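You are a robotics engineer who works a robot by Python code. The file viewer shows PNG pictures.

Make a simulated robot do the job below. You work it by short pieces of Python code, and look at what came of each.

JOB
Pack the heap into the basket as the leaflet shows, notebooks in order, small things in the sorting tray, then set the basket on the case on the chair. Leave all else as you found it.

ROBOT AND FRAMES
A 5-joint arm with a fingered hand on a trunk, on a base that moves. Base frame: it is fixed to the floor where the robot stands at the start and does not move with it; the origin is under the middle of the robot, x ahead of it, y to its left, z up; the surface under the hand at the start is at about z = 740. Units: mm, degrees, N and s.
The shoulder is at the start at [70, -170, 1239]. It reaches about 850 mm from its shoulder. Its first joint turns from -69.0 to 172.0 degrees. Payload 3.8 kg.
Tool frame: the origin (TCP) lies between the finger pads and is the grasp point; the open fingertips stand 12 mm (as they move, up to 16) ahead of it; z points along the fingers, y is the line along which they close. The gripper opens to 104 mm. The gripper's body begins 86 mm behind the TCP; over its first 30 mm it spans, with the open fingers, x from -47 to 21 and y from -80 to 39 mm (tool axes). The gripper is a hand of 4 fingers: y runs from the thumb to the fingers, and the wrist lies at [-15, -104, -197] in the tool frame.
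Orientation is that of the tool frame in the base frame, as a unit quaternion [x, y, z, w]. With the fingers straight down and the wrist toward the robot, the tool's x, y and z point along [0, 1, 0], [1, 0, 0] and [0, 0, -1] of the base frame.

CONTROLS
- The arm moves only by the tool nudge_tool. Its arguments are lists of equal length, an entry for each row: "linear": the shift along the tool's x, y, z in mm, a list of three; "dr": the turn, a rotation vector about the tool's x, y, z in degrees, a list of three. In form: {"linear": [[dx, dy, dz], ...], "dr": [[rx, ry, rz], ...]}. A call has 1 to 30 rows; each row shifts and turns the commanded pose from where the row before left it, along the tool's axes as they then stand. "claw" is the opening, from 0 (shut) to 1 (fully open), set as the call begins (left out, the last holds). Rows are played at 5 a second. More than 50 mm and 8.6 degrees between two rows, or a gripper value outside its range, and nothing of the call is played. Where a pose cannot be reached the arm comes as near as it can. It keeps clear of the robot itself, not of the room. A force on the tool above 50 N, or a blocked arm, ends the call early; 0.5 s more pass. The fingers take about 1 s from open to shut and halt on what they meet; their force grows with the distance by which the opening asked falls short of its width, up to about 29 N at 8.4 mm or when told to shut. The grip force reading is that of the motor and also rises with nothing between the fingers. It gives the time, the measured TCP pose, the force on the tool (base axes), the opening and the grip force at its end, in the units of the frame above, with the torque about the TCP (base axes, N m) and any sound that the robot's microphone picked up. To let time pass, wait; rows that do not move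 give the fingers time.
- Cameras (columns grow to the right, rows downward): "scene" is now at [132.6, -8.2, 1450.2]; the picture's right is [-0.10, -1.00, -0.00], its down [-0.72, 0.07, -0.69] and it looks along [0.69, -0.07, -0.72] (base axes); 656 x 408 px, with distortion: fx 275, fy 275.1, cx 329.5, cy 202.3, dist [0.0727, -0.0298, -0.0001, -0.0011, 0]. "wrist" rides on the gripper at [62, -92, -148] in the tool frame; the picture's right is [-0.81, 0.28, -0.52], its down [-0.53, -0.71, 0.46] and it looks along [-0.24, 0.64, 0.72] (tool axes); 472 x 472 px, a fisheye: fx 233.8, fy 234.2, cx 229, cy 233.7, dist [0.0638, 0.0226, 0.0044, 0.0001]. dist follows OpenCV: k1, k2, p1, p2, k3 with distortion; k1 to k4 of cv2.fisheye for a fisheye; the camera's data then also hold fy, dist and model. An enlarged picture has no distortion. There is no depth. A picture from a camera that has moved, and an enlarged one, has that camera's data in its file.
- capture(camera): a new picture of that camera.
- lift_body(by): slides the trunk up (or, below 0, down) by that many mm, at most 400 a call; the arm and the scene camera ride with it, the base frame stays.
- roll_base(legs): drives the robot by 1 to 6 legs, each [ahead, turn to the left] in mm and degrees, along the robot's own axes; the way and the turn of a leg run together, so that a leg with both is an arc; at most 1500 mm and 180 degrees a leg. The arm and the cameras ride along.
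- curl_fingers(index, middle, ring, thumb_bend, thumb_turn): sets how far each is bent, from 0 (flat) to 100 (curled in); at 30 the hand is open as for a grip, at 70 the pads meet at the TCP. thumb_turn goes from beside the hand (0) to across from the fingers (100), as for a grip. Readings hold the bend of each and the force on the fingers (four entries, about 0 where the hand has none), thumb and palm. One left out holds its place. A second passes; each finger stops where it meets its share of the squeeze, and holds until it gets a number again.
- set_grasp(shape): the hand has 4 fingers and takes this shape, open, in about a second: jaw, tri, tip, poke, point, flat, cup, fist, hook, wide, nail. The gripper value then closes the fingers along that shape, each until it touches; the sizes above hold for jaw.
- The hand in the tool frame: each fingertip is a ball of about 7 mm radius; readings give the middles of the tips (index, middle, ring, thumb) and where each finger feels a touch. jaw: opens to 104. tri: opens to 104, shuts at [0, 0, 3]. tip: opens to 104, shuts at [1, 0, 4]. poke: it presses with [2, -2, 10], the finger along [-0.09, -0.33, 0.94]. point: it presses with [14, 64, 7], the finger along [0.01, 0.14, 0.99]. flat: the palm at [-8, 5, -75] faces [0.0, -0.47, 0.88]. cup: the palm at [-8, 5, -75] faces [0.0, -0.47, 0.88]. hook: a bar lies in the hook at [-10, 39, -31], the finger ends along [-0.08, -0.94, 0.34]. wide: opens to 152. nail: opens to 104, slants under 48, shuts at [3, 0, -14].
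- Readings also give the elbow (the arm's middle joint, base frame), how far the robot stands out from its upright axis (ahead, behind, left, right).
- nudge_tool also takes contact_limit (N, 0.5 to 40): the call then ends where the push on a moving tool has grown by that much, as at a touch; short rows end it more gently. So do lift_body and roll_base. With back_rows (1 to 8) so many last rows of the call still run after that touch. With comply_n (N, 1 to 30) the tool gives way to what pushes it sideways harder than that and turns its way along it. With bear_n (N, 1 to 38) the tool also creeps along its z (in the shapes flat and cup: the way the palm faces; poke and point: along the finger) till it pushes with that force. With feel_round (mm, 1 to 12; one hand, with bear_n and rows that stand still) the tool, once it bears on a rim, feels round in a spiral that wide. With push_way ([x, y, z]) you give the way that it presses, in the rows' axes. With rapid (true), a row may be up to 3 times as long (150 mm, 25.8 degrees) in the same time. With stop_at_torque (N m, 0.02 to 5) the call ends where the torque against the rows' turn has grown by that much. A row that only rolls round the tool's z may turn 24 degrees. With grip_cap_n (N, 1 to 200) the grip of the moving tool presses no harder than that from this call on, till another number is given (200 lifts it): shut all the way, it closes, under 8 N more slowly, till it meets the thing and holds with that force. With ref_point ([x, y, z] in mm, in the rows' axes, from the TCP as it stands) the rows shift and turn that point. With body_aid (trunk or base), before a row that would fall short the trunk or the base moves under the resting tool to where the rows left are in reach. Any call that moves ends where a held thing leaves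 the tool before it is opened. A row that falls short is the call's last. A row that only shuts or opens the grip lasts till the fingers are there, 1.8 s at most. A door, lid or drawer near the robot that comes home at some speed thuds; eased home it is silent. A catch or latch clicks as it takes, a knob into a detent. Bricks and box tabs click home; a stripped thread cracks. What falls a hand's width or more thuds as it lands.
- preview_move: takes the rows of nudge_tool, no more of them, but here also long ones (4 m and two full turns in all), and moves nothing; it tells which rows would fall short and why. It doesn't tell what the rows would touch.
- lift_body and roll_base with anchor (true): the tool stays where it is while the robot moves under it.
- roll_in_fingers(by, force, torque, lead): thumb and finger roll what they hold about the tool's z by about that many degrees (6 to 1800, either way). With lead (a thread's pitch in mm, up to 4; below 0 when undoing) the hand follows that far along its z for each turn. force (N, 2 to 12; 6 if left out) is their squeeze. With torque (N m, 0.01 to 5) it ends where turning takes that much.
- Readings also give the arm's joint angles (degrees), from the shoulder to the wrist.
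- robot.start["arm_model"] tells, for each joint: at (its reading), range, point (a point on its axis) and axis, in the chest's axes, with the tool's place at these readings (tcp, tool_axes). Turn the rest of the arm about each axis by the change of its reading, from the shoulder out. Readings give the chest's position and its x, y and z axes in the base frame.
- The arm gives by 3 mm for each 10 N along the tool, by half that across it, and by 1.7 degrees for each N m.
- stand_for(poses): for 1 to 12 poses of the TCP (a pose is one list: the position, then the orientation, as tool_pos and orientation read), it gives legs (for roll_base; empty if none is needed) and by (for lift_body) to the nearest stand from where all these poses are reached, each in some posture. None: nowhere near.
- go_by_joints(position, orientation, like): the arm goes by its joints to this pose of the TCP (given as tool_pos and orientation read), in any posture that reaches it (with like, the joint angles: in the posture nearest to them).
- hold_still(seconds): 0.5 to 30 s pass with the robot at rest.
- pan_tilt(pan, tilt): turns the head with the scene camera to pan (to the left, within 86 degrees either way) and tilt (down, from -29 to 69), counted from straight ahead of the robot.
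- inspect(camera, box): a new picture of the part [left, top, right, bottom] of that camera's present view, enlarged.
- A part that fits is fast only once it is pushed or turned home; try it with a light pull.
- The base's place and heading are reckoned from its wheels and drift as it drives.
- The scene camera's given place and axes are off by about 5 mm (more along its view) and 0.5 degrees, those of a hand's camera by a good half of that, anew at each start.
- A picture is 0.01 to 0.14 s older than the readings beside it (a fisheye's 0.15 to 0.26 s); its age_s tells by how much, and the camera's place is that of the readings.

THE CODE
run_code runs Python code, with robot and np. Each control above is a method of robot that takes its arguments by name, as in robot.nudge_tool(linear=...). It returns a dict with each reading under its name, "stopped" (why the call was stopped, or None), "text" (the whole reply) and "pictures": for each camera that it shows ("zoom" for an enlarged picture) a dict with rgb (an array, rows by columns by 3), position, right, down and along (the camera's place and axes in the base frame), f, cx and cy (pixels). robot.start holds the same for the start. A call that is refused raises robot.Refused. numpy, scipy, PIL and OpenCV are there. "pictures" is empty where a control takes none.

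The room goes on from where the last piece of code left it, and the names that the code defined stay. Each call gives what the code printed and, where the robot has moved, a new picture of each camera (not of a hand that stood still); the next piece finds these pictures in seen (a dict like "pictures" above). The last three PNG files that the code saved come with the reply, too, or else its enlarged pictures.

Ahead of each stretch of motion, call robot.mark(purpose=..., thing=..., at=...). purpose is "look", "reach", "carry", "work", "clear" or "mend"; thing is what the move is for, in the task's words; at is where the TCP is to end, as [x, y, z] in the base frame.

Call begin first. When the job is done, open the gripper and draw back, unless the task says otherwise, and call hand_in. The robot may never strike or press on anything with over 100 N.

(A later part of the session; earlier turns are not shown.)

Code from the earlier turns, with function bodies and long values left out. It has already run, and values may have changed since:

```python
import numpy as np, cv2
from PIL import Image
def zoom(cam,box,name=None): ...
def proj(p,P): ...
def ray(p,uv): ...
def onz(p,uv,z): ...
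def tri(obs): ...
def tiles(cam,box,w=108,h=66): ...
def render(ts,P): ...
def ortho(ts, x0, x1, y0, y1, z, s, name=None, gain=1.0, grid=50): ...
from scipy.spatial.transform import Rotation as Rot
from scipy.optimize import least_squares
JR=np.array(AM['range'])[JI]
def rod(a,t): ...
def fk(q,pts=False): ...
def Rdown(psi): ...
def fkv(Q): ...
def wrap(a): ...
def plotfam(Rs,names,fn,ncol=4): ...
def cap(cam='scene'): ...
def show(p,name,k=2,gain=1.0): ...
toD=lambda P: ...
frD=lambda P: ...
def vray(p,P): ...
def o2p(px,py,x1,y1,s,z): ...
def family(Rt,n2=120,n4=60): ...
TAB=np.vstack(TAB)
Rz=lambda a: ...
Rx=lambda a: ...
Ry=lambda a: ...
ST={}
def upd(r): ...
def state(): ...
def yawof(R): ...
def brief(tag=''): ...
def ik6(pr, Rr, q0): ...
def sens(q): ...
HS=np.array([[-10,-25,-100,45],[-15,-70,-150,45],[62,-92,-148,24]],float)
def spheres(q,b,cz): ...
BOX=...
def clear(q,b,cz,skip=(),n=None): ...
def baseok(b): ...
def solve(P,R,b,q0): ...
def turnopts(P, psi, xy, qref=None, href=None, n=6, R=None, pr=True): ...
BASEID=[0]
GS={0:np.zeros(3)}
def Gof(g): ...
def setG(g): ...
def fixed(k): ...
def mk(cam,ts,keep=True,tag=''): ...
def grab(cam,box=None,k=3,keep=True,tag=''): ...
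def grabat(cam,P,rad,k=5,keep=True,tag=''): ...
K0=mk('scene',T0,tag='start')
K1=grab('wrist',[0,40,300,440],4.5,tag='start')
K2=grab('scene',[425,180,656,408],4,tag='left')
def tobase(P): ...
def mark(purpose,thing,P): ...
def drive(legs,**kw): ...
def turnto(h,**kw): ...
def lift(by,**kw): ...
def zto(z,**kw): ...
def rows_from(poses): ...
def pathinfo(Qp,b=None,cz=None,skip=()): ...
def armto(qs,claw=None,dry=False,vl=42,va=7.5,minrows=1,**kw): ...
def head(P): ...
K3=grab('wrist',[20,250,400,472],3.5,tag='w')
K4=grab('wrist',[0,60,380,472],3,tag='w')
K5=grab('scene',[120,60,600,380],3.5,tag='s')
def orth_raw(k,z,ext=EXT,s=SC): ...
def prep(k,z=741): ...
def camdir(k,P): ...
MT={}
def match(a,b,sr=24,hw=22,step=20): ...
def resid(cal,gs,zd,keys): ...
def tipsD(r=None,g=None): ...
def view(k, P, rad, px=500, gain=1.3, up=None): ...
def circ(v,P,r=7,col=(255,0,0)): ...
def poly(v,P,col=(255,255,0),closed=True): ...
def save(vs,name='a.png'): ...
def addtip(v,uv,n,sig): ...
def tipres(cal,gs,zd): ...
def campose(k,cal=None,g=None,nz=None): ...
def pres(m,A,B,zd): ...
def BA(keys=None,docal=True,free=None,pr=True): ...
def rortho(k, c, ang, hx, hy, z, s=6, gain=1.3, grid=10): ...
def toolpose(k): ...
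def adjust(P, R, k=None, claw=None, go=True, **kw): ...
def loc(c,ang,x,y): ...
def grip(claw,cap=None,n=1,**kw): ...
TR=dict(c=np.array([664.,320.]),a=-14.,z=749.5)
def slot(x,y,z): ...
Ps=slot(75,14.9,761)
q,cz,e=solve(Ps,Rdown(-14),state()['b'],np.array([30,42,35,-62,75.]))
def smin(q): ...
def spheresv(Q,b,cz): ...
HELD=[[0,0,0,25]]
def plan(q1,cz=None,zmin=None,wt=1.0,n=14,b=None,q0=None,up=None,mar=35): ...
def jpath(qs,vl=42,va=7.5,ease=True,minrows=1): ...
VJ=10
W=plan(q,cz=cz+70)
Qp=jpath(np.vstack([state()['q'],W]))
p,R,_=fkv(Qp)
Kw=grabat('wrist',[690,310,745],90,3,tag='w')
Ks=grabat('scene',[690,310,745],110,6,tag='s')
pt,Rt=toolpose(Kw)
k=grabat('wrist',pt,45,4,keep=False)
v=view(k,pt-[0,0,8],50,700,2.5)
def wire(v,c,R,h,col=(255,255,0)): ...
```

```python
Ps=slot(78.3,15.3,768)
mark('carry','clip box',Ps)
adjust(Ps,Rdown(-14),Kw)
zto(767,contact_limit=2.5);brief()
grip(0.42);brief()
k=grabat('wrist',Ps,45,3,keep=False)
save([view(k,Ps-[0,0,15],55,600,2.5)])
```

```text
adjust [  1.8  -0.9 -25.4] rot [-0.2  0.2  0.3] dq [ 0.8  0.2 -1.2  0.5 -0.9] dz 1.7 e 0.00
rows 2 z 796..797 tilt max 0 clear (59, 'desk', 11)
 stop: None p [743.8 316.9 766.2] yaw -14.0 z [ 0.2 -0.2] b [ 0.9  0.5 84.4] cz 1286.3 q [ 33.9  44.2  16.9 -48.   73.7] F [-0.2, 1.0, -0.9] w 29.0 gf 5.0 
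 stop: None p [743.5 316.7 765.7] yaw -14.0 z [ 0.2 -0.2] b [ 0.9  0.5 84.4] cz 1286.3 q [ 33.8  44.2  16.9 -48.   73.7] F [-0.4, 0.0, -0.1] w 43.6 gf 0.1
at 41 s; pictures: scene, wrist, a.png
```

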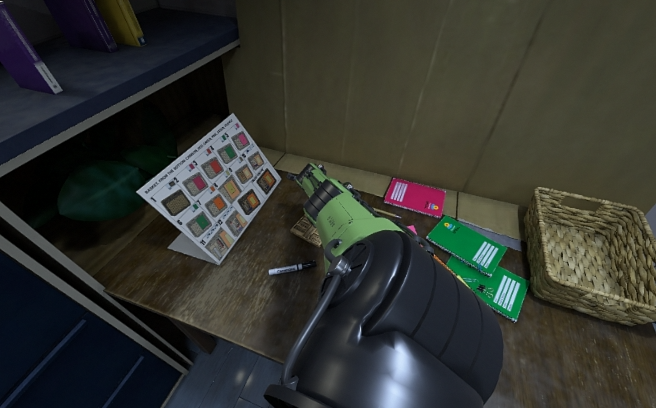

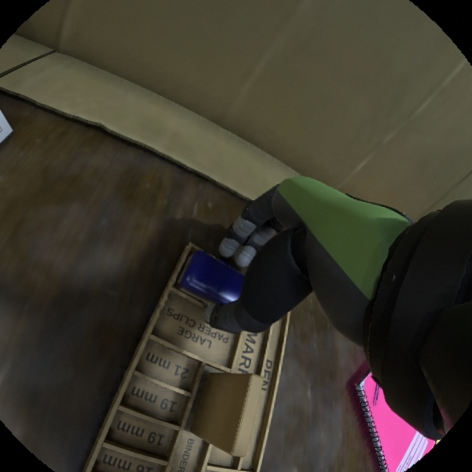

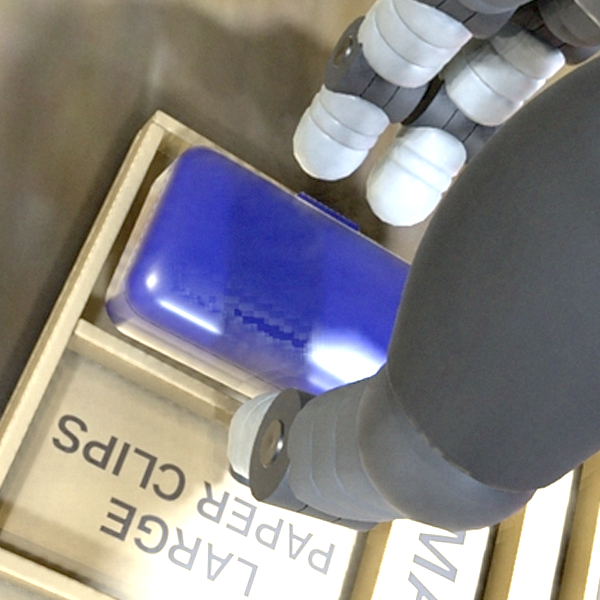

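```python
save([rortho(k,[458,333],32,25,80,748.3,4,1.3) for k in (K4,K5,K2)],'a.png')
for h in (84.4,95,104):
    b=state()['b'].copy();b[2]=h
    q,cz,e=solve([464,323,751.5],Rdown(32),b,np.array([-19,37,99,-63,73.]));print(h,q,cz,e,sens(q))
    q,cz,e=solve(slot(33,-34.5,761),Rdown(76),b,np.array([-48,63,43,27,87.]));print('  place',q,cz,e,sens(q))
```

```text
84.4 [-17.9  36.4 101.  -64.5  69.7] 1285.90044435578 2.1137999503269886e-13 (np.float64(7.06862155097356), np.float64(32.36020317969073))
  place [-53.4  90.7  64.9  20.1  97.5] 1174.0779226844156 1.1765699160632167e-13 (np.float64(5.155344230394519), np.float64(7.549324894842606))
95 [-30.3  44.2  96.8 -57.1  89.3] 1315.1297812399039 4.4956532592973627e-13 (np.float64(7.116815189838619), np.float64(31.46368585396857))
  place [-51.6  75.8  52.5  25.9  90.9] 1225.187998448384 2.1012369109956943e-13 (np.float64(5.175890707521862), np.float64(10.209767888684468))
104 [-43.8  52.   97.  -53.6 109.2] 1315.0040165028354 7.208556981087232e-14 (np.float64(8.152301512495653), np.float64(34.07358426268201))
  place [-48.5  65.1  37.4  34.4  87. ] 1254.2466633123586 2.7461513711212895e-13 (np.float64(5.159730596448525), np.float64(13.155132016203826))
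at 41 s; pictures: a.png
```

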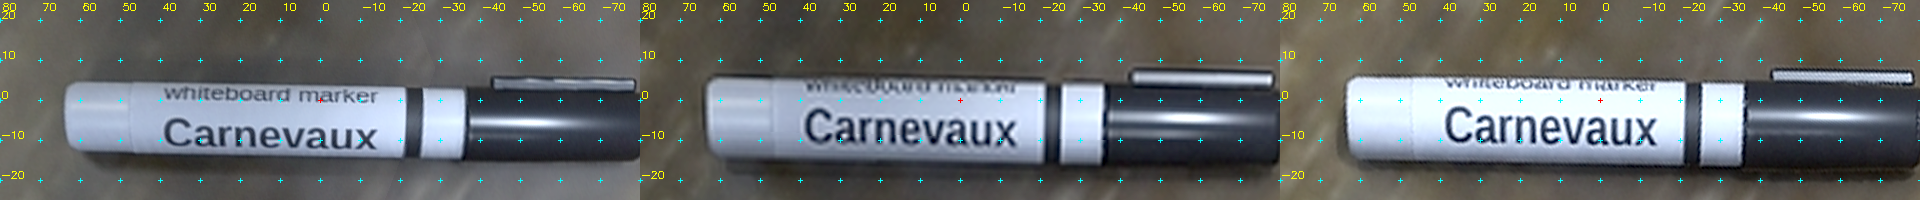

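```python
Pm=np.r_[loc([458,333],32,-5,-19),751.5]
q,cz,e=solve(Pm,Rdown(31.4),state()['b'],np.array([-19,37,99,-63,73.]))
mark('clear','clip box',slot(78,15,830))
lift(cz+68-state()['cz'])
mark('reach','marker',Pm)
W=plan(q,zmin=825);armto(W,claw=0.38);brief()
zto(790);brief()
Kw=grabat('wrist',Pm,80,3,tag='w')
for a in (K0,K4,K5): print(match(a,Kw),end=' ')
BA(keys=[k for k in MT if k[1]==Kw['i']],docal=False,free=[Kw['i']])
save([rortho(k,Pm,31.4,25,90,748.3,4,1.3) for k in (Kw,K4)],'a.png')
```

```text
rows 11 z 820..832 tilt max 4 clear (83, 'desk', 11)
 stop: None p [464.  314.  819.9] yaw 31.1 z [ 0.1 -0. ] b [ 1.6  0.5 84.4] cz 1350.0 q [-19.4  37.3 102.9 -65.9  71.6] F [0.9, 0.1, -1.1] w 38.5 gf 0.0 
 stop: None p [464.1 314.6 790.3] yaw 31.0 z [-0.  -0.1] b [ 1.4 -0.7 84.4] cz 1320.8 q [-19.3  37.2 102.7 -65.9  71.6] F [0.0, -0.4, -1.0] w 38.5 gf 0.1 
(117, 92) (84, 63) (84, 69) {1: array([ 0.79,  0.41, -0.9 ])} med {(0, 11): (117, 0.16), (5, 11): (84, 0.32), (6, 11): (84, 0.28)}
{11: array([-1.62, -0.09, -0.09, -0.07, -0.05,  0.05])}
at 46 s; pictures: scene, wrist, a.png
```

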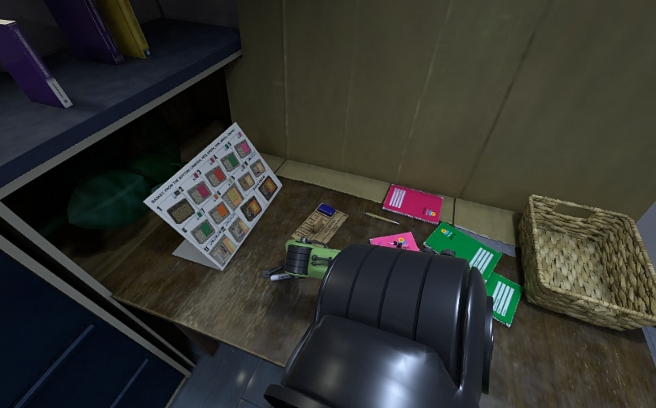

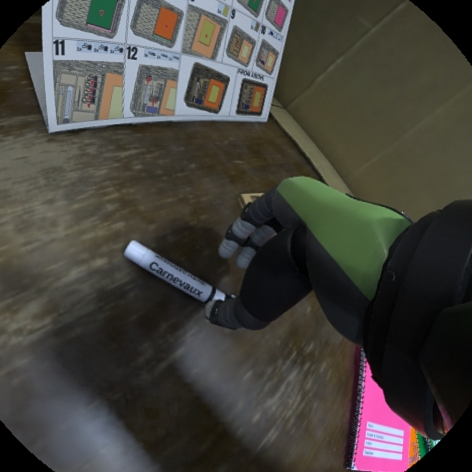

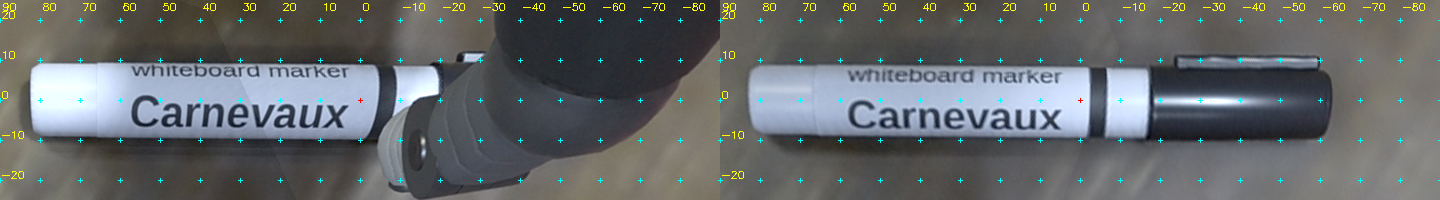

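```python
def tiny(): Image.new('RGB',(8,8)).save('a.png')
adjust(Pm+np.r_[loc([0,0],31.4,0.6,0),0],Rdown(31.2),Kw)
zto(751.8,contact_limit=3);brief()
grip(0,8);brief();print(ST['r']['fingertips'],ST['r']['finger forces'])
Ps=slot(31.5,-34.5,761)
q,cz,e=solve(Ps,Rdown(76),state()['b'],np.array([-53,90,65,20,97.]))
mark('carry','marker',Ps)
lift(70);brief()
HELD=[[0,0,0,15],[75,0,4,12],[-55,0,4,12]]
W=plan(q,zmin=820);Qp=jpath(np.vstack([state()['q'],W]));pathinfo(Qp)
p,R,_=fkv(Qp);print(np.c_[(p@Rz(state()['b'][2]).T)+[0,0,state()['cz']],np.degrees(np.arccos(-R[:,2,2]))][::2])
armto(W,dry=True);tiny()
```

```text
adjust [  0.8  -0.4 -38.5] rot [ 0.2 -0.   0.2] dq [-0.2  0.1 -0.2  0.6  0.1] dz -1.0 e 0.00
rows 2 z 789..790 tilt max 0 clear (52, 'desk', 12)
 stop: the force on the tool changed by as much as was asked; the commanded pose is now the measured one p [464.4 314.3 753.1] yaw 31.3 z [ 0.1 -0.1] b [ 1.4 -0.2 84.4] cz 1284.0 q [-19.3  37.3 102.6 -65.5  71.4] F [0.5, 0.5, 1.1] w 39.1 gf 0.1 
 stop: None p [464.1 314.  753.4] yaw 31.3 z [ 0.1 -0.1] b [ 1.  -0.5 84.4] cz 1284.1 q [-19.4  37.3 102.6 -65.5  71.4] F [-0.6, -0.6, 3.1] w 27.4 gf 0.1 
[[8.8, 18.9, 4.3], [-8.5, 20.4, 4.2], [-24.6, -7.3, -54.9], [0.3, -23.4, 3.0]] [0.0, 0.0, 0.0, 0.1, 2.7, 0.1]
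 stop: None p [466.1 315.  823.1] yaw 31.3 z [ 0.1 -0.1] b [ 2.3  0.5 84.4] cz 1353.9 q [-19.3  37.3 102.3 -65.2  71.4] F [-0.2, -0.4, -0.7] w 10.9 gf 8.6 
rows 10 z 822..941 tilt max 7 clear (85, 'desk', 11)
[[464.3 314.6 822.1   0.2]
 [499.5 299.5 828.5   4.5]
 [547.1 282.5 845.6   7.2]
 [595.4 276.6 870.9   5.7]
 [648.8 277.9 907.4   2.4]
 [685.3 279.3 940.6   0. ]]
rows 10 z 822..941 tilt max 7 clear (85, 'desk', 11)
every row is in reach
fingertips at the last pose, as now bent (base frame): [[738.0, 66.0, 936.0], [753.0, 57.0, 937.0], [756.0, 33.0, 1003.0], [732.0, 39.0, 938.0]]
at 52 s; pictures: scene, wrist, a.png
```

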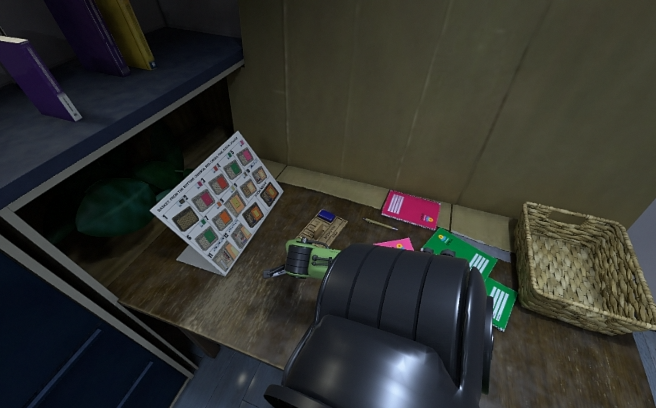

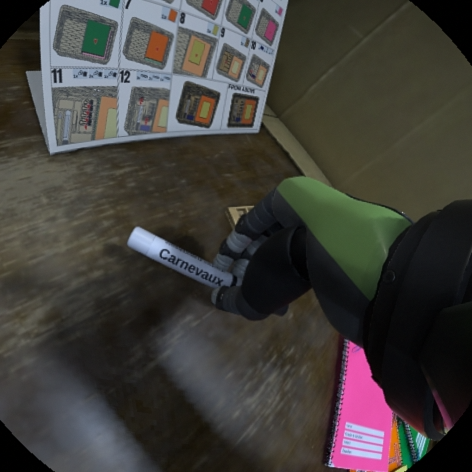

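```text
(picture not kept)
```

```python
print(ST['r']['text'][:900])
k=grabat('wrist',state()['p'],70,3.5,keep=False);pt,Rt=toolpose(k)
v=view(k,pt+Rt@[20,0,0],80,800,2)
T=np.array(ST['r']['fingertips'])@Rt.T+pt;circ(v,T[[0,1,3]])
wire(v,pt+Rt@[10,0,4],Rt,[72.5,9,0.01])
save([v])
```

```text
clock: 51.8
tool_pos: [540.0, 154.5, 823.1]
orientation: [0.621, 0.784, -0.001, 0.001]
force: [-0.2, -0.4, -0.7]
moment: [-0.01, 0.03, -0.02]
gripper_width: 10.9
gripper_force: 8.6
shape: tri
bend: [66.0, 66.0, 100.0, 65.0, 100.0]
finger forces: [4.2, 3.5, 0.0, 0.0, 7.9, 0.0]
fingertips: [[7.9, 10.5, 4.9], [-9.3, 11.8, 3.4], [-25.2, -7.2, -61.6], [-0.5, -15.2, 3.5]]
touch: [[7.5, 5.4, 5.4], [-9.1, 7.2, 4.6], -, [-0.2, -8.7, 3.2]]
joint angles: [-19.3, 37.3, 0.0, 102.3, 0.0, -65.2, 71.4]
elbow: [347.2, -140.9, 1091.6]
trunk travel left (down, up): [-806.0, 134.0]
robot x, y, heading: [-1.8, 0.5, 66.3]
stands out: [400.0, 272.0, 309.0, 486.0]
chest position: [1.5, -0.4, 1353.9]
chest axes: [[0.4025, 0.9154, -0.0001], [-0.9154, 0.4025, 0.0005], [0.0005, -0.0001, 1.0]]
head pan, tilt: [-64.9, 46.3]
at 52 s; pictures: a.png
```

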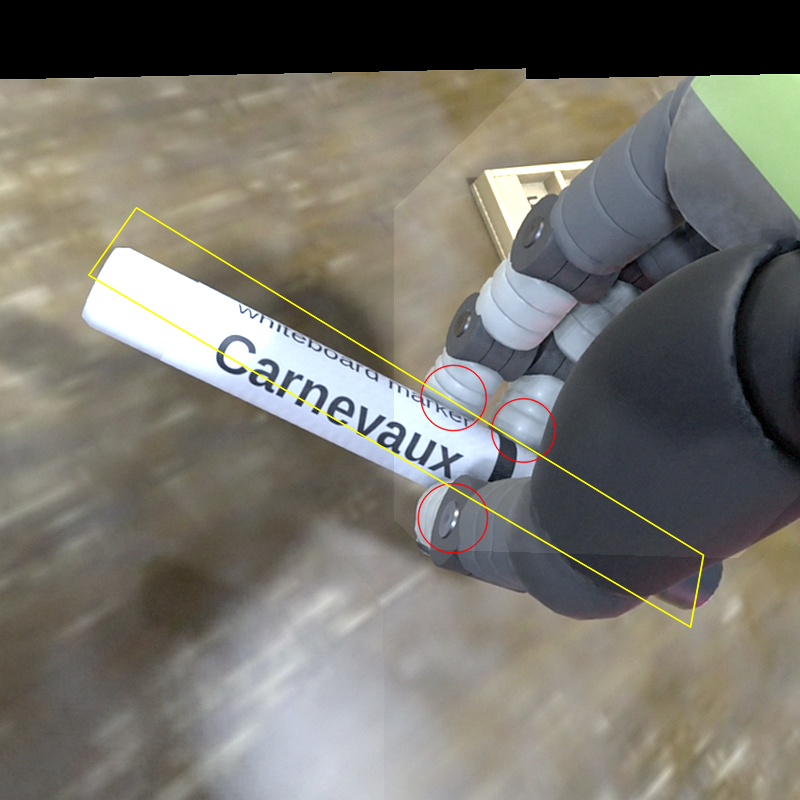

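```python
q,cz,e=solve(Ps,Rdown(81),state()['b'],q)
armto(plan(q,zmin=820));zto(815);brief()
Kw=grabat('wrist',state()['p']-[0,0,30],100,3,tag='w');Ks=grabat('scene',state()['p']-[0,0,30],110,6,tag='s')
for a in (K0,K3): print(match(a,Kw),match(a,Ks),end=' ')
BA(keys=[k for k in MT if k[1]>=Kw['i']],docal=False,free=[Kw['i'],Ks['i']])
pt,Rt=toolpose(Kw);print(pt,yawof(Rt),ST['r']['touch'])
save([rortho(k,pt,76,30,95,pt[2]-5,4,1.3) for k in (Kw,Ks)],'a.png')
save([rortho(k,TR['c'],TR['a'],110,75,749.5,3,1.3) for k in (Kw,Ks)],'b.png')
```

```text
rows 11 z 822..946 tilt max 7 clear (85, 'desk', 11)
 stop: None p [685.1 278.9 815.7] yaw 80.9 z [0. 0.] b [ 1.  -0.3 84.4] cz 1224.3 q [-53.   91.   63.5  24.5  93.7] F [0.0, 0.4, 0.0] w 11.1 gf 8.4 
(198, 144) (291, 198) (66, 55) (117, 87) {1: array([ 1.  ,  0.24, -0.87])} med {(0, 12): (120, 0.24), (0, 13): (120, 0.12), (4, 12): (66, 0.29), (4, 13): (117, 0.25)}
{12: array([ 0.72,  0.42,  0.01, -0.06,  0.06, -0.  ]), 13: array([ 0.09,  0.06,  0.05, -0.02,  0.  , -0.01])}
[684.8 279.5 815.9] 81.02994390717359 [[7.6, 5.9, 4.4], [-10.5, 7.4, 3.0], None, [-0.1, -10.6, 3.1]]
at 56 s; pictures: scene, wrist, a.png, b.png
```

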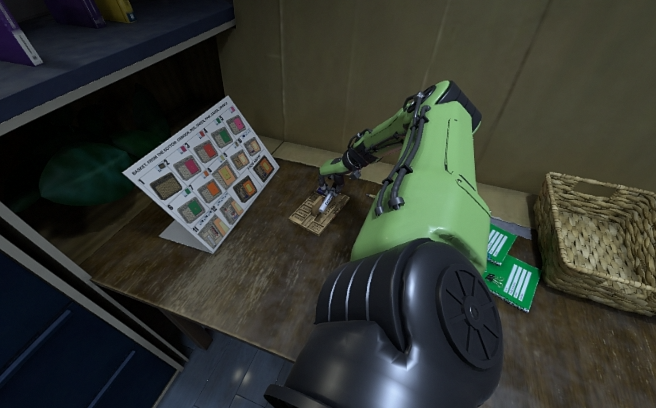

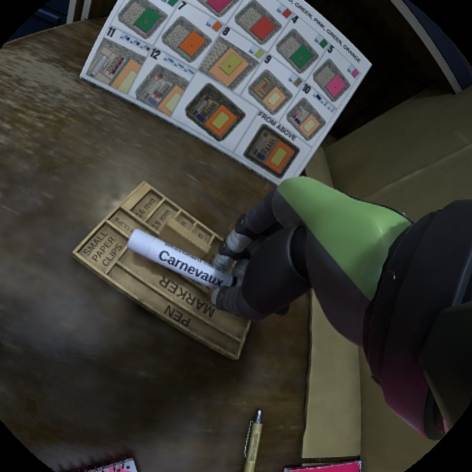

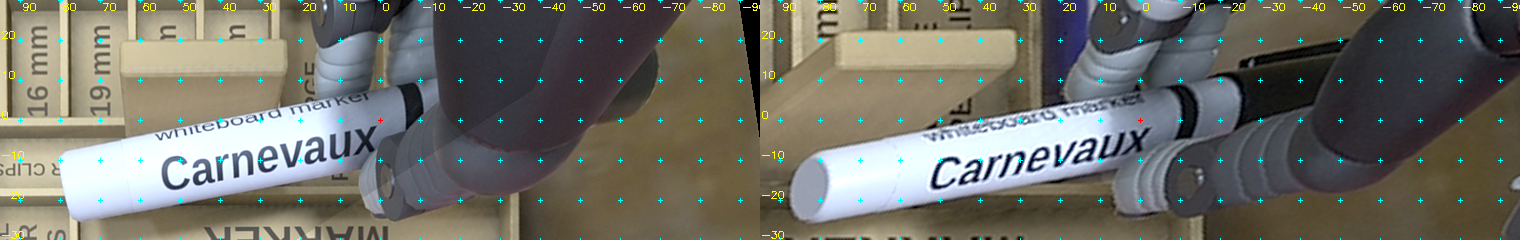

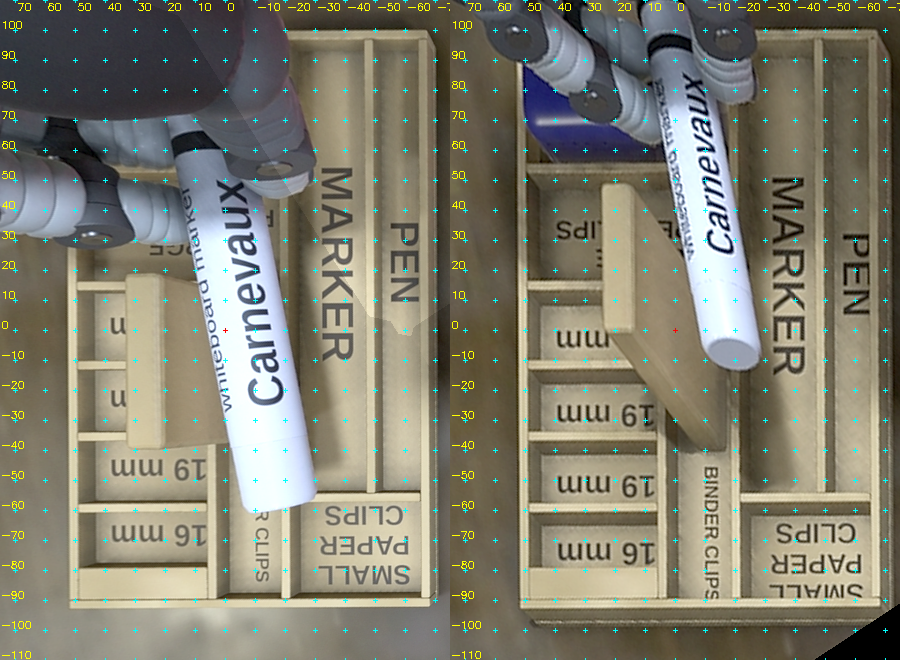

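```python
Ps=slot(30,-33.4,761);mark('carry','marker',Ps)
adjust(Ps,Rdown(70.6),Kw)
zto(761.5,contact_limit=2.5);brief()
k=grabat('wrist',Ps,70,3,keep=False);print(toolpose(k)[0])
save([view(k,slot(10,-34,752),80,600,1.5)])
```

```text
adjust [  0.2   0.8 -54.8] rot [ -0.1  -0.1 -10.4] dq [ -0.9  -0.2   4.5 -10.9   8.1] dz -13.5 e 0.00
rows 3 z 803..817 tilt max 0 clear (66, 'desk', 11)
 stop: the force on the tool changed by as much as was asked; the commanded pose is now the measured one p [685.2 280.7 763.7] yaw 70.6 z [ 0.1 -0.1] b [ 1.6 -0.2 84.4] cz 1184.9 q [-54.1  90.9  68.1  13.7 102. ] F [1.1, -0.7, 0.2] w 9.9 gf 8.4 
[684.1 280.9 764.7]
at 61 s; pictures: scene, wrist, a.png
```

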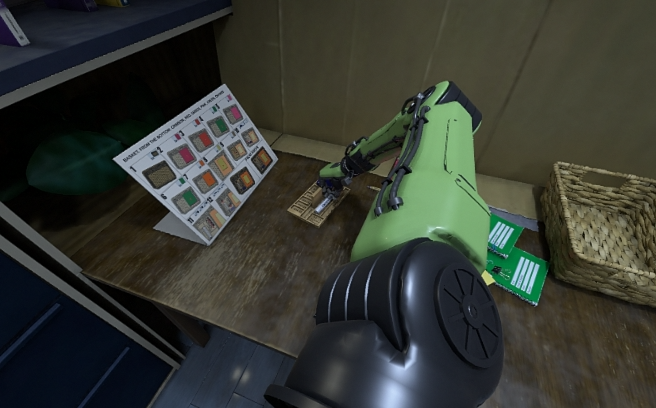

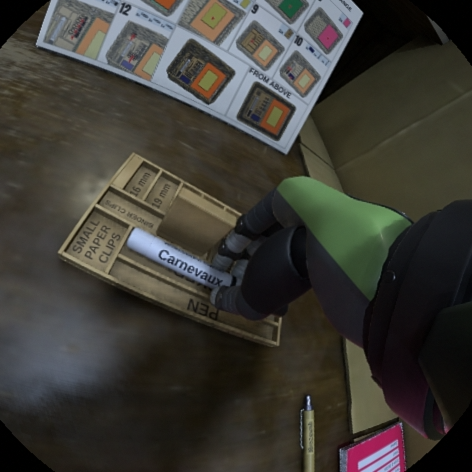

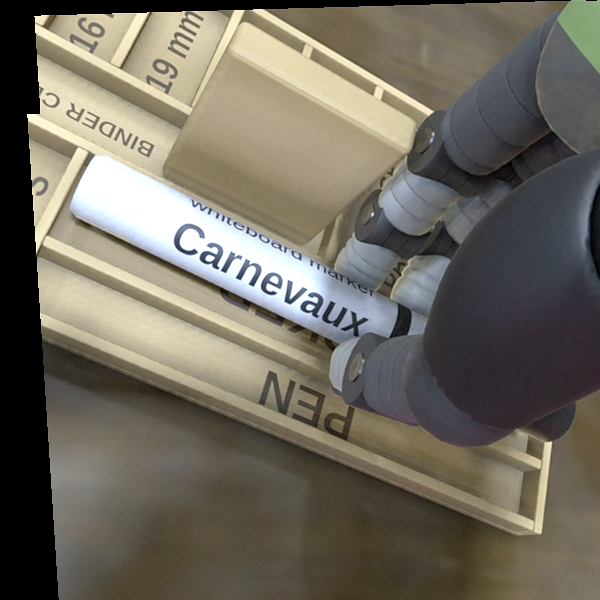

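```python
grip(0.24,n=3);brief()
mark('clear','marker',slot(30,-33,850))
lift(85);brief()
Kw=grabat('wrist',[690,250,745],150,3,tag='w')
print(match(K0,Kw),match(K3,Kw));BA(keys=[k for k in MT if k[1]>=Kw['i']],docal=False,free=[Kw['i']])
save([rortho(Kw,TR['c'],TR['a'],110,75,749.5,3,1.3)],'a.png')
save([rortho(k,[776,115],-5,20,80,745,4,1.3) for k in (Kw,K0,K1)],'b.png')
```

```text
stop: None p [685.  280.3 763.4] yaw 70.6 z [ 0.1 -0.1] b [ 1.6 -0.2 84.4] cz 1184.8 q [-54.1  90.9  68.1  13.6 102. ] F [1.0, 0.2, 0.1] w 25.2 gf 0.0 
 stop: None p [684.5 279.8 847.7] yaw 70.6 z [ 0.1 -0.1] b [ 3.2 -0.9 84.4] cz 1269.2 q [-54.1  90.8  68.2  13.5 101.9] F [-0.7, 1.0, -0.3] w 25.2 gf 0.1 
(317, 264) (58, 45)
{1: array([ 0.7 ,  0.76, -0.92])} med {(0, 14): (120, 0.22), (4, 14): (58, 0.22)}
{14: array([-1.08, -1.17,  0.27, -0.05, -0.05, -0.04])}
at 64 s; pictures: scene, wrist, a.png, b.png
```

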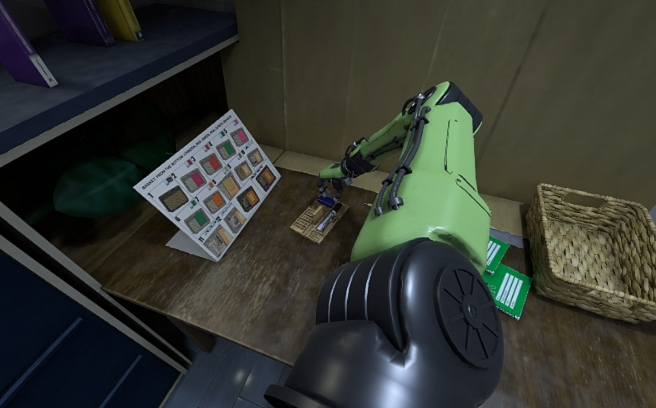

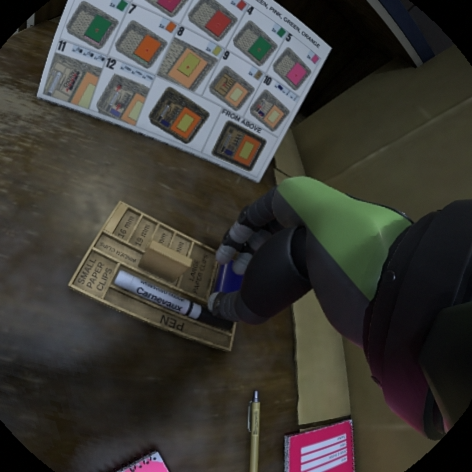

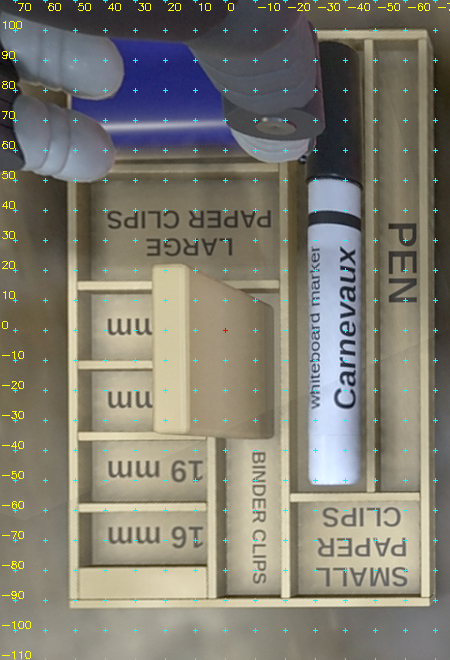

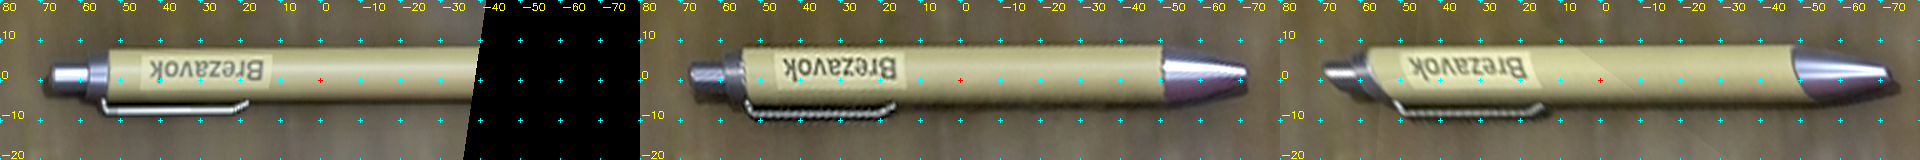

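```python
def opts(P,psi,h,xy=None,R=None,pr=True):
    s=state();b=np.r_[s['b'][:2] if xy is None else xy,h];pr_=Rz(h).T@(np.array(P,float)-[b[0],b[1],0])
    d=np.hypot(TAB[:,1]-pr_[0],TAB[:,2]-pr_[1])+5*abs(wrap(TAB[:,0]-(psi-h)));idx=np.where(d<60)[0];idx=idx[np.argsort(d[idx])];used=[];out=[]
    for i in idx:
        if any(abs(TAB[i,4:9]-u).max()<30 for u in used): continue
        used.append(TAB[i,4:9]);q,cz,e=solve(P,Rdown(psi) if R is None else R,b,TAB[i,4:9])
        if e<.5 and cz<1440 and not any(abs(q-o['q']).max()<2 for o in out):
            out.append(dict(q=q,cz=cz,mg=np.minimum(q-JR[:,0],JR[:,1]-q).min(),s=sens(q),cl=clear(q,b,cz,n=8),b=b))
    out.sort(key=lambda o:max(0,15-o['mg'])*.3+o['s'][0]*.25+max(0,40-o['cl'][0])*.1)
    if pr: print('  h%.0f'%h,' | '.join('%s cz%.0f mg%.0f s%.0f/%.0f cl%d'%(np.round(o['q']).astype(int),o['cz'],o['mg'],*o['s'],o['cl'][0]) for o in out))
    return out
Pp=np.r_[loc([776,115],-5,1.3,0),752]
for nm,P,y in [('pen',Pp,-5),('penslot',slot(24,-58,766),76),('bclip0',[312,180,745],167),('s16',slot(-69.6,35,750),-14),('s21',slot(2,35,750),-14)]:
    print(nm)
    for h in (50,57,64,71): opts(P,y,h)
save([rortho(k,[314,182],167,25,30,744,8,1.6,5) for k in (K4,K0,K2)],'a.png')
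```

```text
pen
  h50 [ 32  30  49 -57  44] cz1230 mg47 s14/56 cl152
  h57 [ 34  33  24 -37  48] cz1306 mg22 s18/23 cl152
  h64 
  h71 
penslot
  h50 
  h57 [-44 134  81  25 119] cz965 mg13 s7/25 cl153
  h64 [-49 120  81  17 111] cz1059 mg17 s5/12 cl166
  h71 [-52 108  78  15 104] cz1119 mg14 s5/10 cl166
bclip0
  h50 
  h57 
  h64 [-52 135 130  17  45] cz1074 mg12 s3/17 cl145
  h71 [-64 125 125  12  38] cz1141 mg2 s3/9 cl145
s16
  h50 
  h57 
  h64 
  h71 
s21
  h50 
  h57 
  h64 
  h71
at 64 s; pictures: a.png
```

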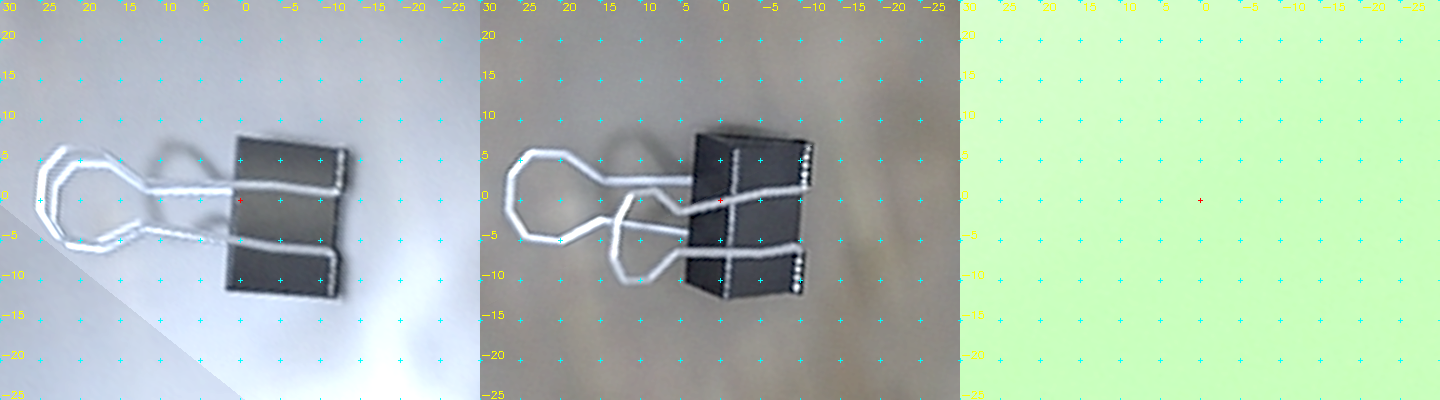

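```python
def goto(P,psi,h=None,hover=45,zs=822,claw=None,R=None,qref=None,wt=1.0,last=True,tol=2.0):
    P=np.array(P,float);s=state();R=Rdown(psi) if R is None else R
    def pick(h_):
        if qref is not None:
            b=np.r_[state()['b'][:2],h_];q,cz,e=solve(P,R,b,np.array(qref,float));assert e<.5,(q,e);return dict(q=q,cz=cz)
        return opts(P,psi,h_,R=R,pr=False)[0]
    o=pick(s['b'][2] if h is None else h)
    need=max(o['cz']+max(zs-P[2],hover),s['cz']+zs-s['p'][2])
    if need>s['cz']+4: lift(min(need,1485)-s['cz'])
    if h is not None and abs(h-s['b'][2])>tol:
        turnto(s['b'][2]+(h-s['b'][2])*0.99);o=pick(state()['b'][2])
    s=state();ze=fk(o['q'])[0][2]+s['cz']
    W=plan(o['q'],zmin=min(zs,ze,s['p'][2]),wt=wt)
    Qp=jpath(np.vstack([s['q'],W]));lin,dr=rows_from([fk(x) for x in Qp]);t=robot.preview_move(linear=lin[:30],dr=dr[:30])['text']
    assert t.startswith('every row'),t
    zm=(fkv(Qp)[0][:,2]+s['cz']).min();assert zm>min(zs,ze,s['p'][2])-15,zm
    armto(W,claw=claw)
    if last and abs(state()['p'][2]-P[2]-hover)>8: zto(P[2]+hover)
    brief('goto')
REF=[K0,K3,K5,K2]
def look(P,rad=70,k=3,refs=None,scene=False,srad=110):
    Kw=grabat('wrist',P,rad,k,tag='w');new=[Kw]
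    if scene: new.append(grabat('scene',P,srad,5.5,tag='s'))
    n=[match(a,b) for a in (refs or REF) for b in new]
    keys=[k_ for k_ in MT if k_[1]>=Kw['i']]
    if keys: BA(keys=keys,docal=False,free=[x['i'] for x in new if any(k_[1]==x['i'] for k_ in keys)],pr=False)
    print('look',n,'G',np.round(GS[BASEID[0]],2).tolist(),'tool',toolpose(Kw)[0],'%.1f'%yawof(toolpose(Kw)[1]))
    return new if scene else Kw
HELD=[[0,0,0,25]]
mark('reach','pen',Pp)
goto(Pp,-5,53,hover=40,claw=0.3)
Kw=look(Pp,110)
save([rortho(k,Pp,-5,20,80,745.3,4,1.3) for k in (Kw,K0)],'a.png')
```

```text
rows 12 z 822..919 tilt max 17 clear (77, 'desk', 11)
goto stop: None p [777.7 114.2 792.4] yaw -4.9 z [0.2 0.1] b [ 0.3 -0.4 53.1] cz 1310.9 q [ 32.6  31.2  37.6 -46.7  46.4] F [0.3, -0.4, 0.6] w 30.3 gf 0.0 
look [(106, 89), 0, 0, (14, 13)] G [1.3, -0.62, -0.53] tool [777.4 119.5 792.2] -4.4
at 72 s; pictures: scene, wrist, a.png
```

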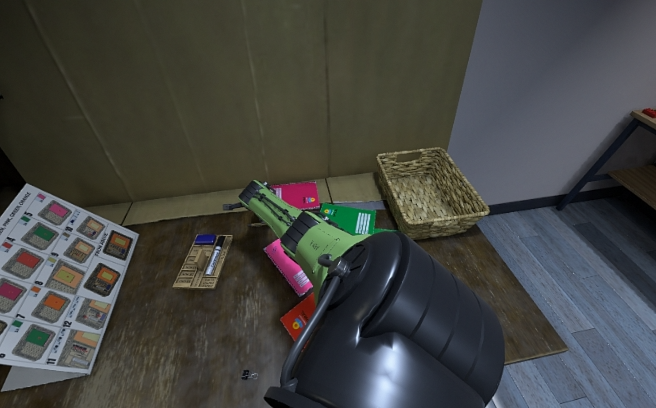

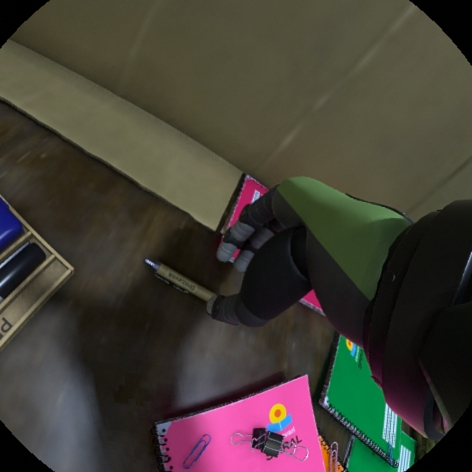

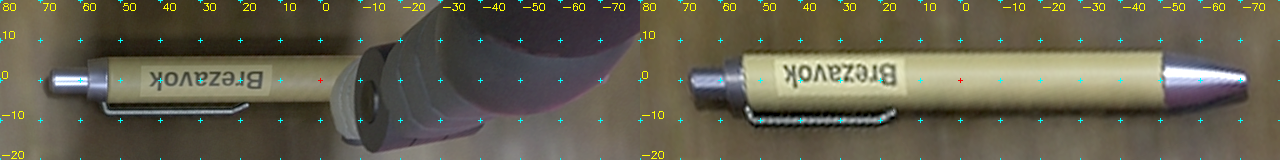

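```python
KB=grabat('scene',[740,-440,820],210,4.5,tag='basket')
KP=grabat('wrist',[660,50,755],70,4,tag='pinkclips')
upd(robot.set_grasp(shape='nail'))
grip(0.22,n=4);brief();print(ST['r']['fingertips'],ST['r']['bend'])
k=grabat('wrist',state()['p']+[0,0,15],35,4,keep=False);pt,Rt=toolpose(k)
v=view(k,pt+Rt@[0,0,-15],45,600,2.2);T=np.array(ST['r']['fingertips'])@Rt.T+pt;circ(v,T[[0,3]])
save([v]);ortho(fixed(KB),500,980,-640,-240,885,2,'b.png',1.1);
```

```text
stop: None p [777.2 118.4 791.5] yaw -4.5 z [0.2 0.1] b [ 1.4 -1.8 53.5] cz 1310.9 q [ 32.6  31.2  37.6 -46.7  46.4] F [0.4, 0.8, -0.6] w 22.8 gf 0.1 
[[3.4, 18.8, -13.9], [-9.2, -2.6, -46.9], [-25.2, -6.2, -55.7], [2.3, -19.2, -15.0]] [72.0, 93.0, 95.0, 50.0, 100.0]
at 75 s; pictures: scene, wrist, a.png, b.png
```

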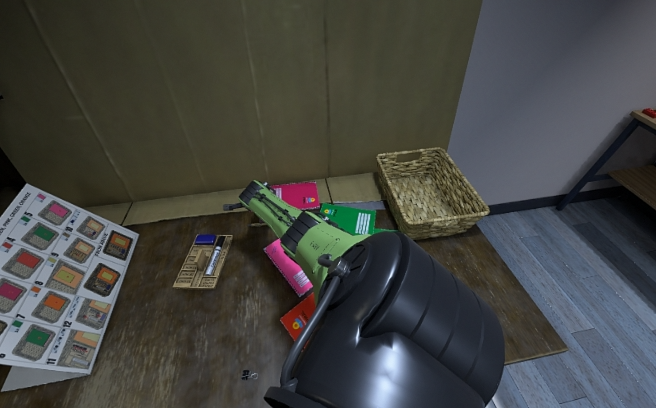

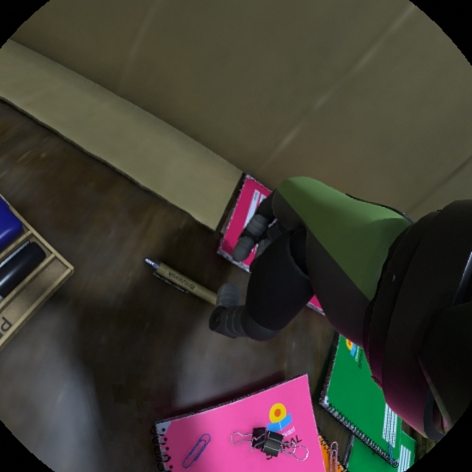

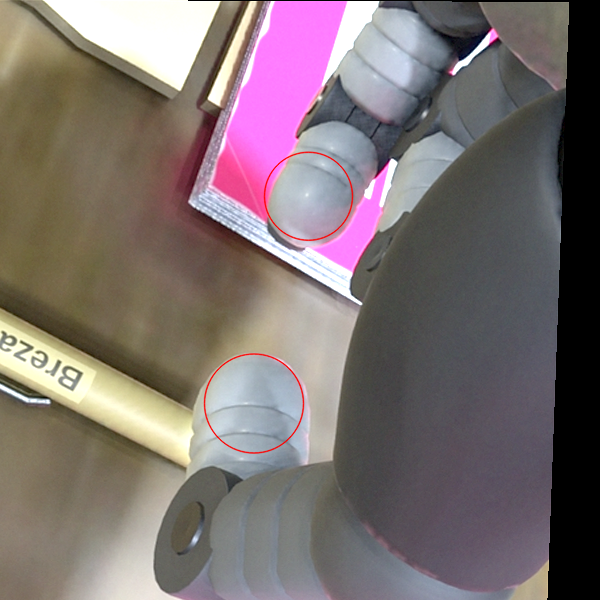

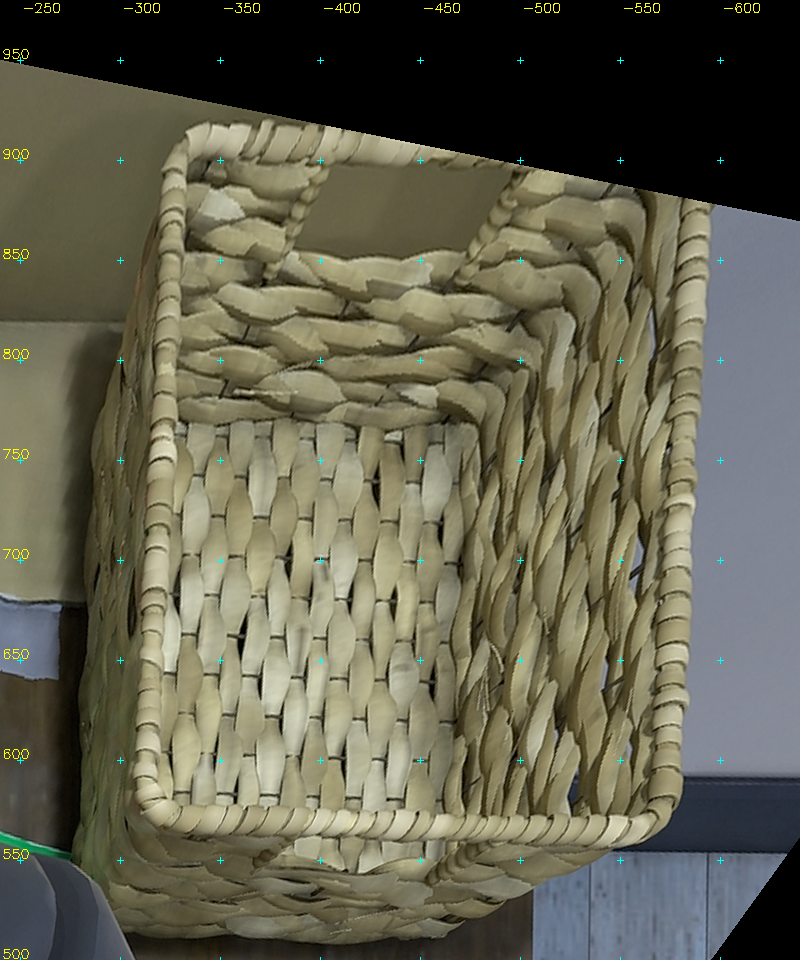

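```python
P1=np.r_[loc(Pp,-5,0.2,-4.5),738];mark('reach','pen',P1)
adjust(P1,Rdown(-5),Kw)
zto(740,contact_limit=3);brief()
r=upd(robot.nudge_tool(linear=[[0,0,0]]*4,dr=[[0,0,0]]*4,bear_n=3));brief();print(r['finger forces'],r['touch'] if 'touch' in r else '',r['fingertips'])
tiny()
```

```text
adjust [ -0.3  -9.1 -53.8] rot [-0.2  0.2 -0.6] dq [-0.   0.2 -2.   1.6  0.3] dz -8.0 e 0.00
rows 2 z 783..791 tilt max 0 clear (46, 'desk', 11)
 stop: None p [775.8 108.7 740.5] yaw -5.4 z [-0.2 -0. ] b [ 2.1  0.2 53.5] cz 1269.7 q [ 32.8  31.4  34.8 -44.8  46.8] F [-0.3, 0.2, -0.7] w 22.8 gf 0.0 
 stop: None p [777.4 109.2 735.7] yaw -5.2 z [-0.4  0.2] b [ 2.1  0.2 53.5] cz 1269.7 q [ 33.9  31.2  32.1 -43.   46.3] F [-0.7, -0.9, 0.8] w 22.8 gf 0.1 
[0.0, 0.0, 0.1, 0.0, 0.0, 0.0]  [[3.4, 18.8, -13.9], [-9.2, -2.6, -46.9], [-25.2, -6.2, -55.7], [2.3, -19.2, -15.0]]
at 81 s; pictures: scene, wrist, a.png
```

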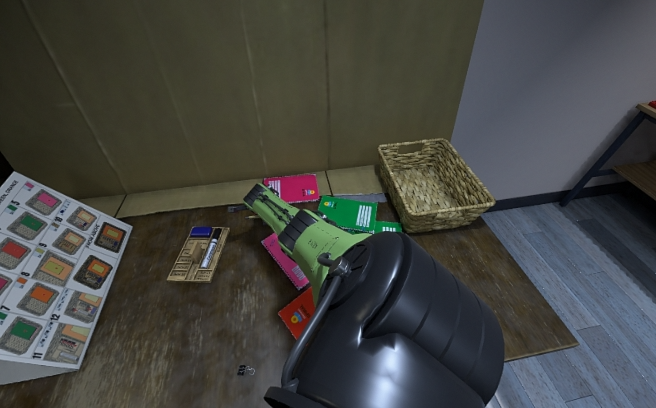

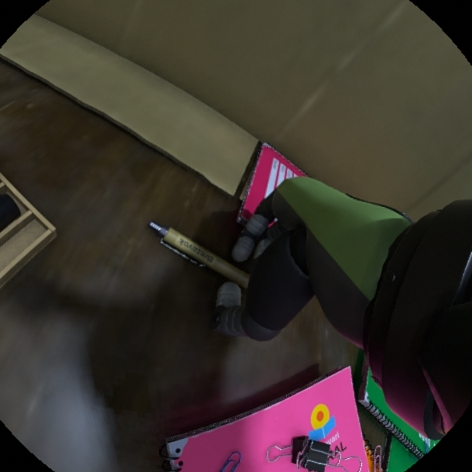

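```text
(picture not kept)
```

```python
lift(-7,contact_limit=3);brief();print(ST['r']['finger forces'],ST['r'].get('touch'),ST['r']['fingertips'])
r=upd(robot.nudge_tool(linear=[[0,0,0]]*7,dr=[[0,0,0]]*7,bear_n=3,claw=0,grip_cap_n=5));brief();print(r['finger forces'],r.get('touch'),r['fingertips'])
k=grabat('wrist',state()['p']+[0,0,15],35,4,keep=False);pt,Rt=toolpose(k)
save([view(k,pt+Rt@[10,0,-12],50,500,2.2)])
```

```text
stop: the force on the tool changed by as much as was asked; the commanded pose is now the measured one p [777.7 107.7 732.7] yaw -5.2 z [-0.3 -0. ] b [ 1.8 -1.7 53.5] cz 1264.5 q [ 33.5  31.3  33.1 -43.6  46.5] F [-0.1, -0.2, 1.1] w 23.6 gf 0.1 
[1.0, 0.0, 0.0, 0.0, 0.0, 0.0] [[6.1, 15.5, -6.8], None, None, None] [[3.4, 18.8, -13.9], [-9.2, -2.6, -46.9], [-25.2, -6.2, -55.7], [2.3, -19.2, -15.0]]
 stop: None p [778.  108.1 733.1] yaw -5.2 z [-0.2  0.1] b [ 1.4 -2.  53.5] cz 1264.4 q [ 33.6  31.3  32.9 -43.5  46.5] F [0.3, 0.0, 3.7] w 4.9 gf 4.8 
[6.4, 0.1, 0.0, 0.0, 4.5, 0.0] [[4.5, 5.7, -11.0], None, None, [2.3, -6.2, -13.7]] [[4.0, 8.4, -14.0], [-9.1, -2.2, -57.8], [-24.8, -4.9, -63.7], [2.2, -12.2, -14.3]]
at 84 s; pictures: scene, wrist, a.png
```

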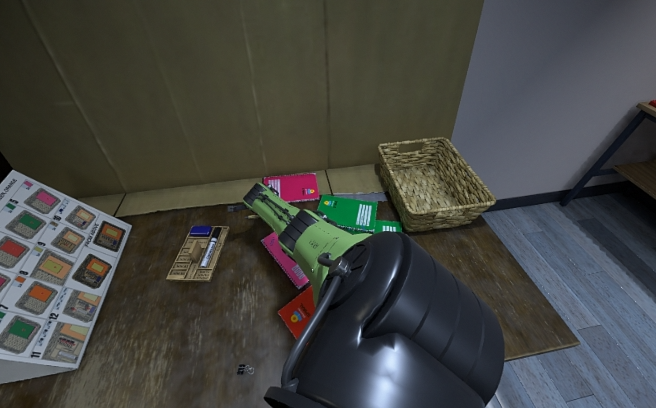

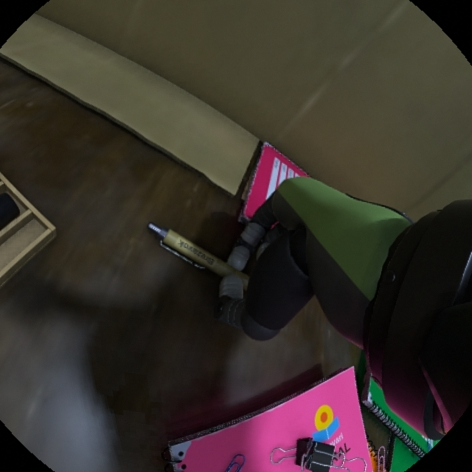

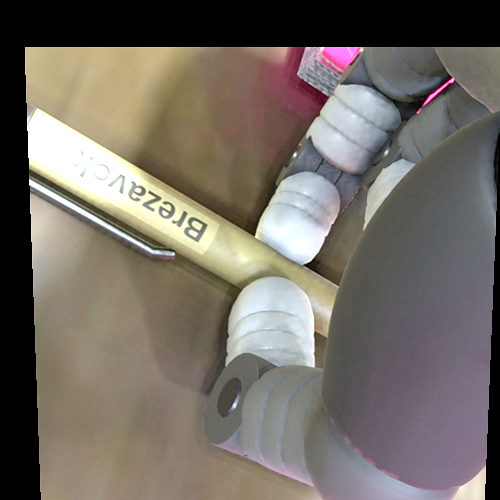

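```python
Ps=slot(24,-58,752);mark('carry','pen',Ps)
lift(80);brief();print(ST['r']['finger forces'],ST['r'].get('touch'),ST['r']['fingertips'])
k=grabat('wrist',state()['p']+[0,0,15],65,3,keep=False);pt,Rt=toolpose(k)
v=view(k,pt+Rt@[20,0,-12],70,600,2.2);wire(v,pt+Rt@[2.2,-1.5,-12],Rt,[70,5.7,0.01]);save([v])
```

```text
stop: None p [778.  108.3 810.5] yaw -5.2 z [-0.3  0.1] b [ 2.8 -0.3 53.5] cz 1344.1 q [ 33.6  31.3  32.8 -43.4  46.4] F [0.5, -0.1, 0.5] w 4.4 gf 4.9 
[3.4, 0.0, 0.0, 0.1, 3.5, 0.0] [[3.1, 3.0, -12.0], None, None, [1.9, -5.7, -12.9]] [[3.5, 7.7, -13.2], [-9.1, -2.2, -57.8], [-24.8, -4.9, -63.7], [2.2, -12.2, -14.3]]
at 86 s; pictures: scene, wrist, a.png
```

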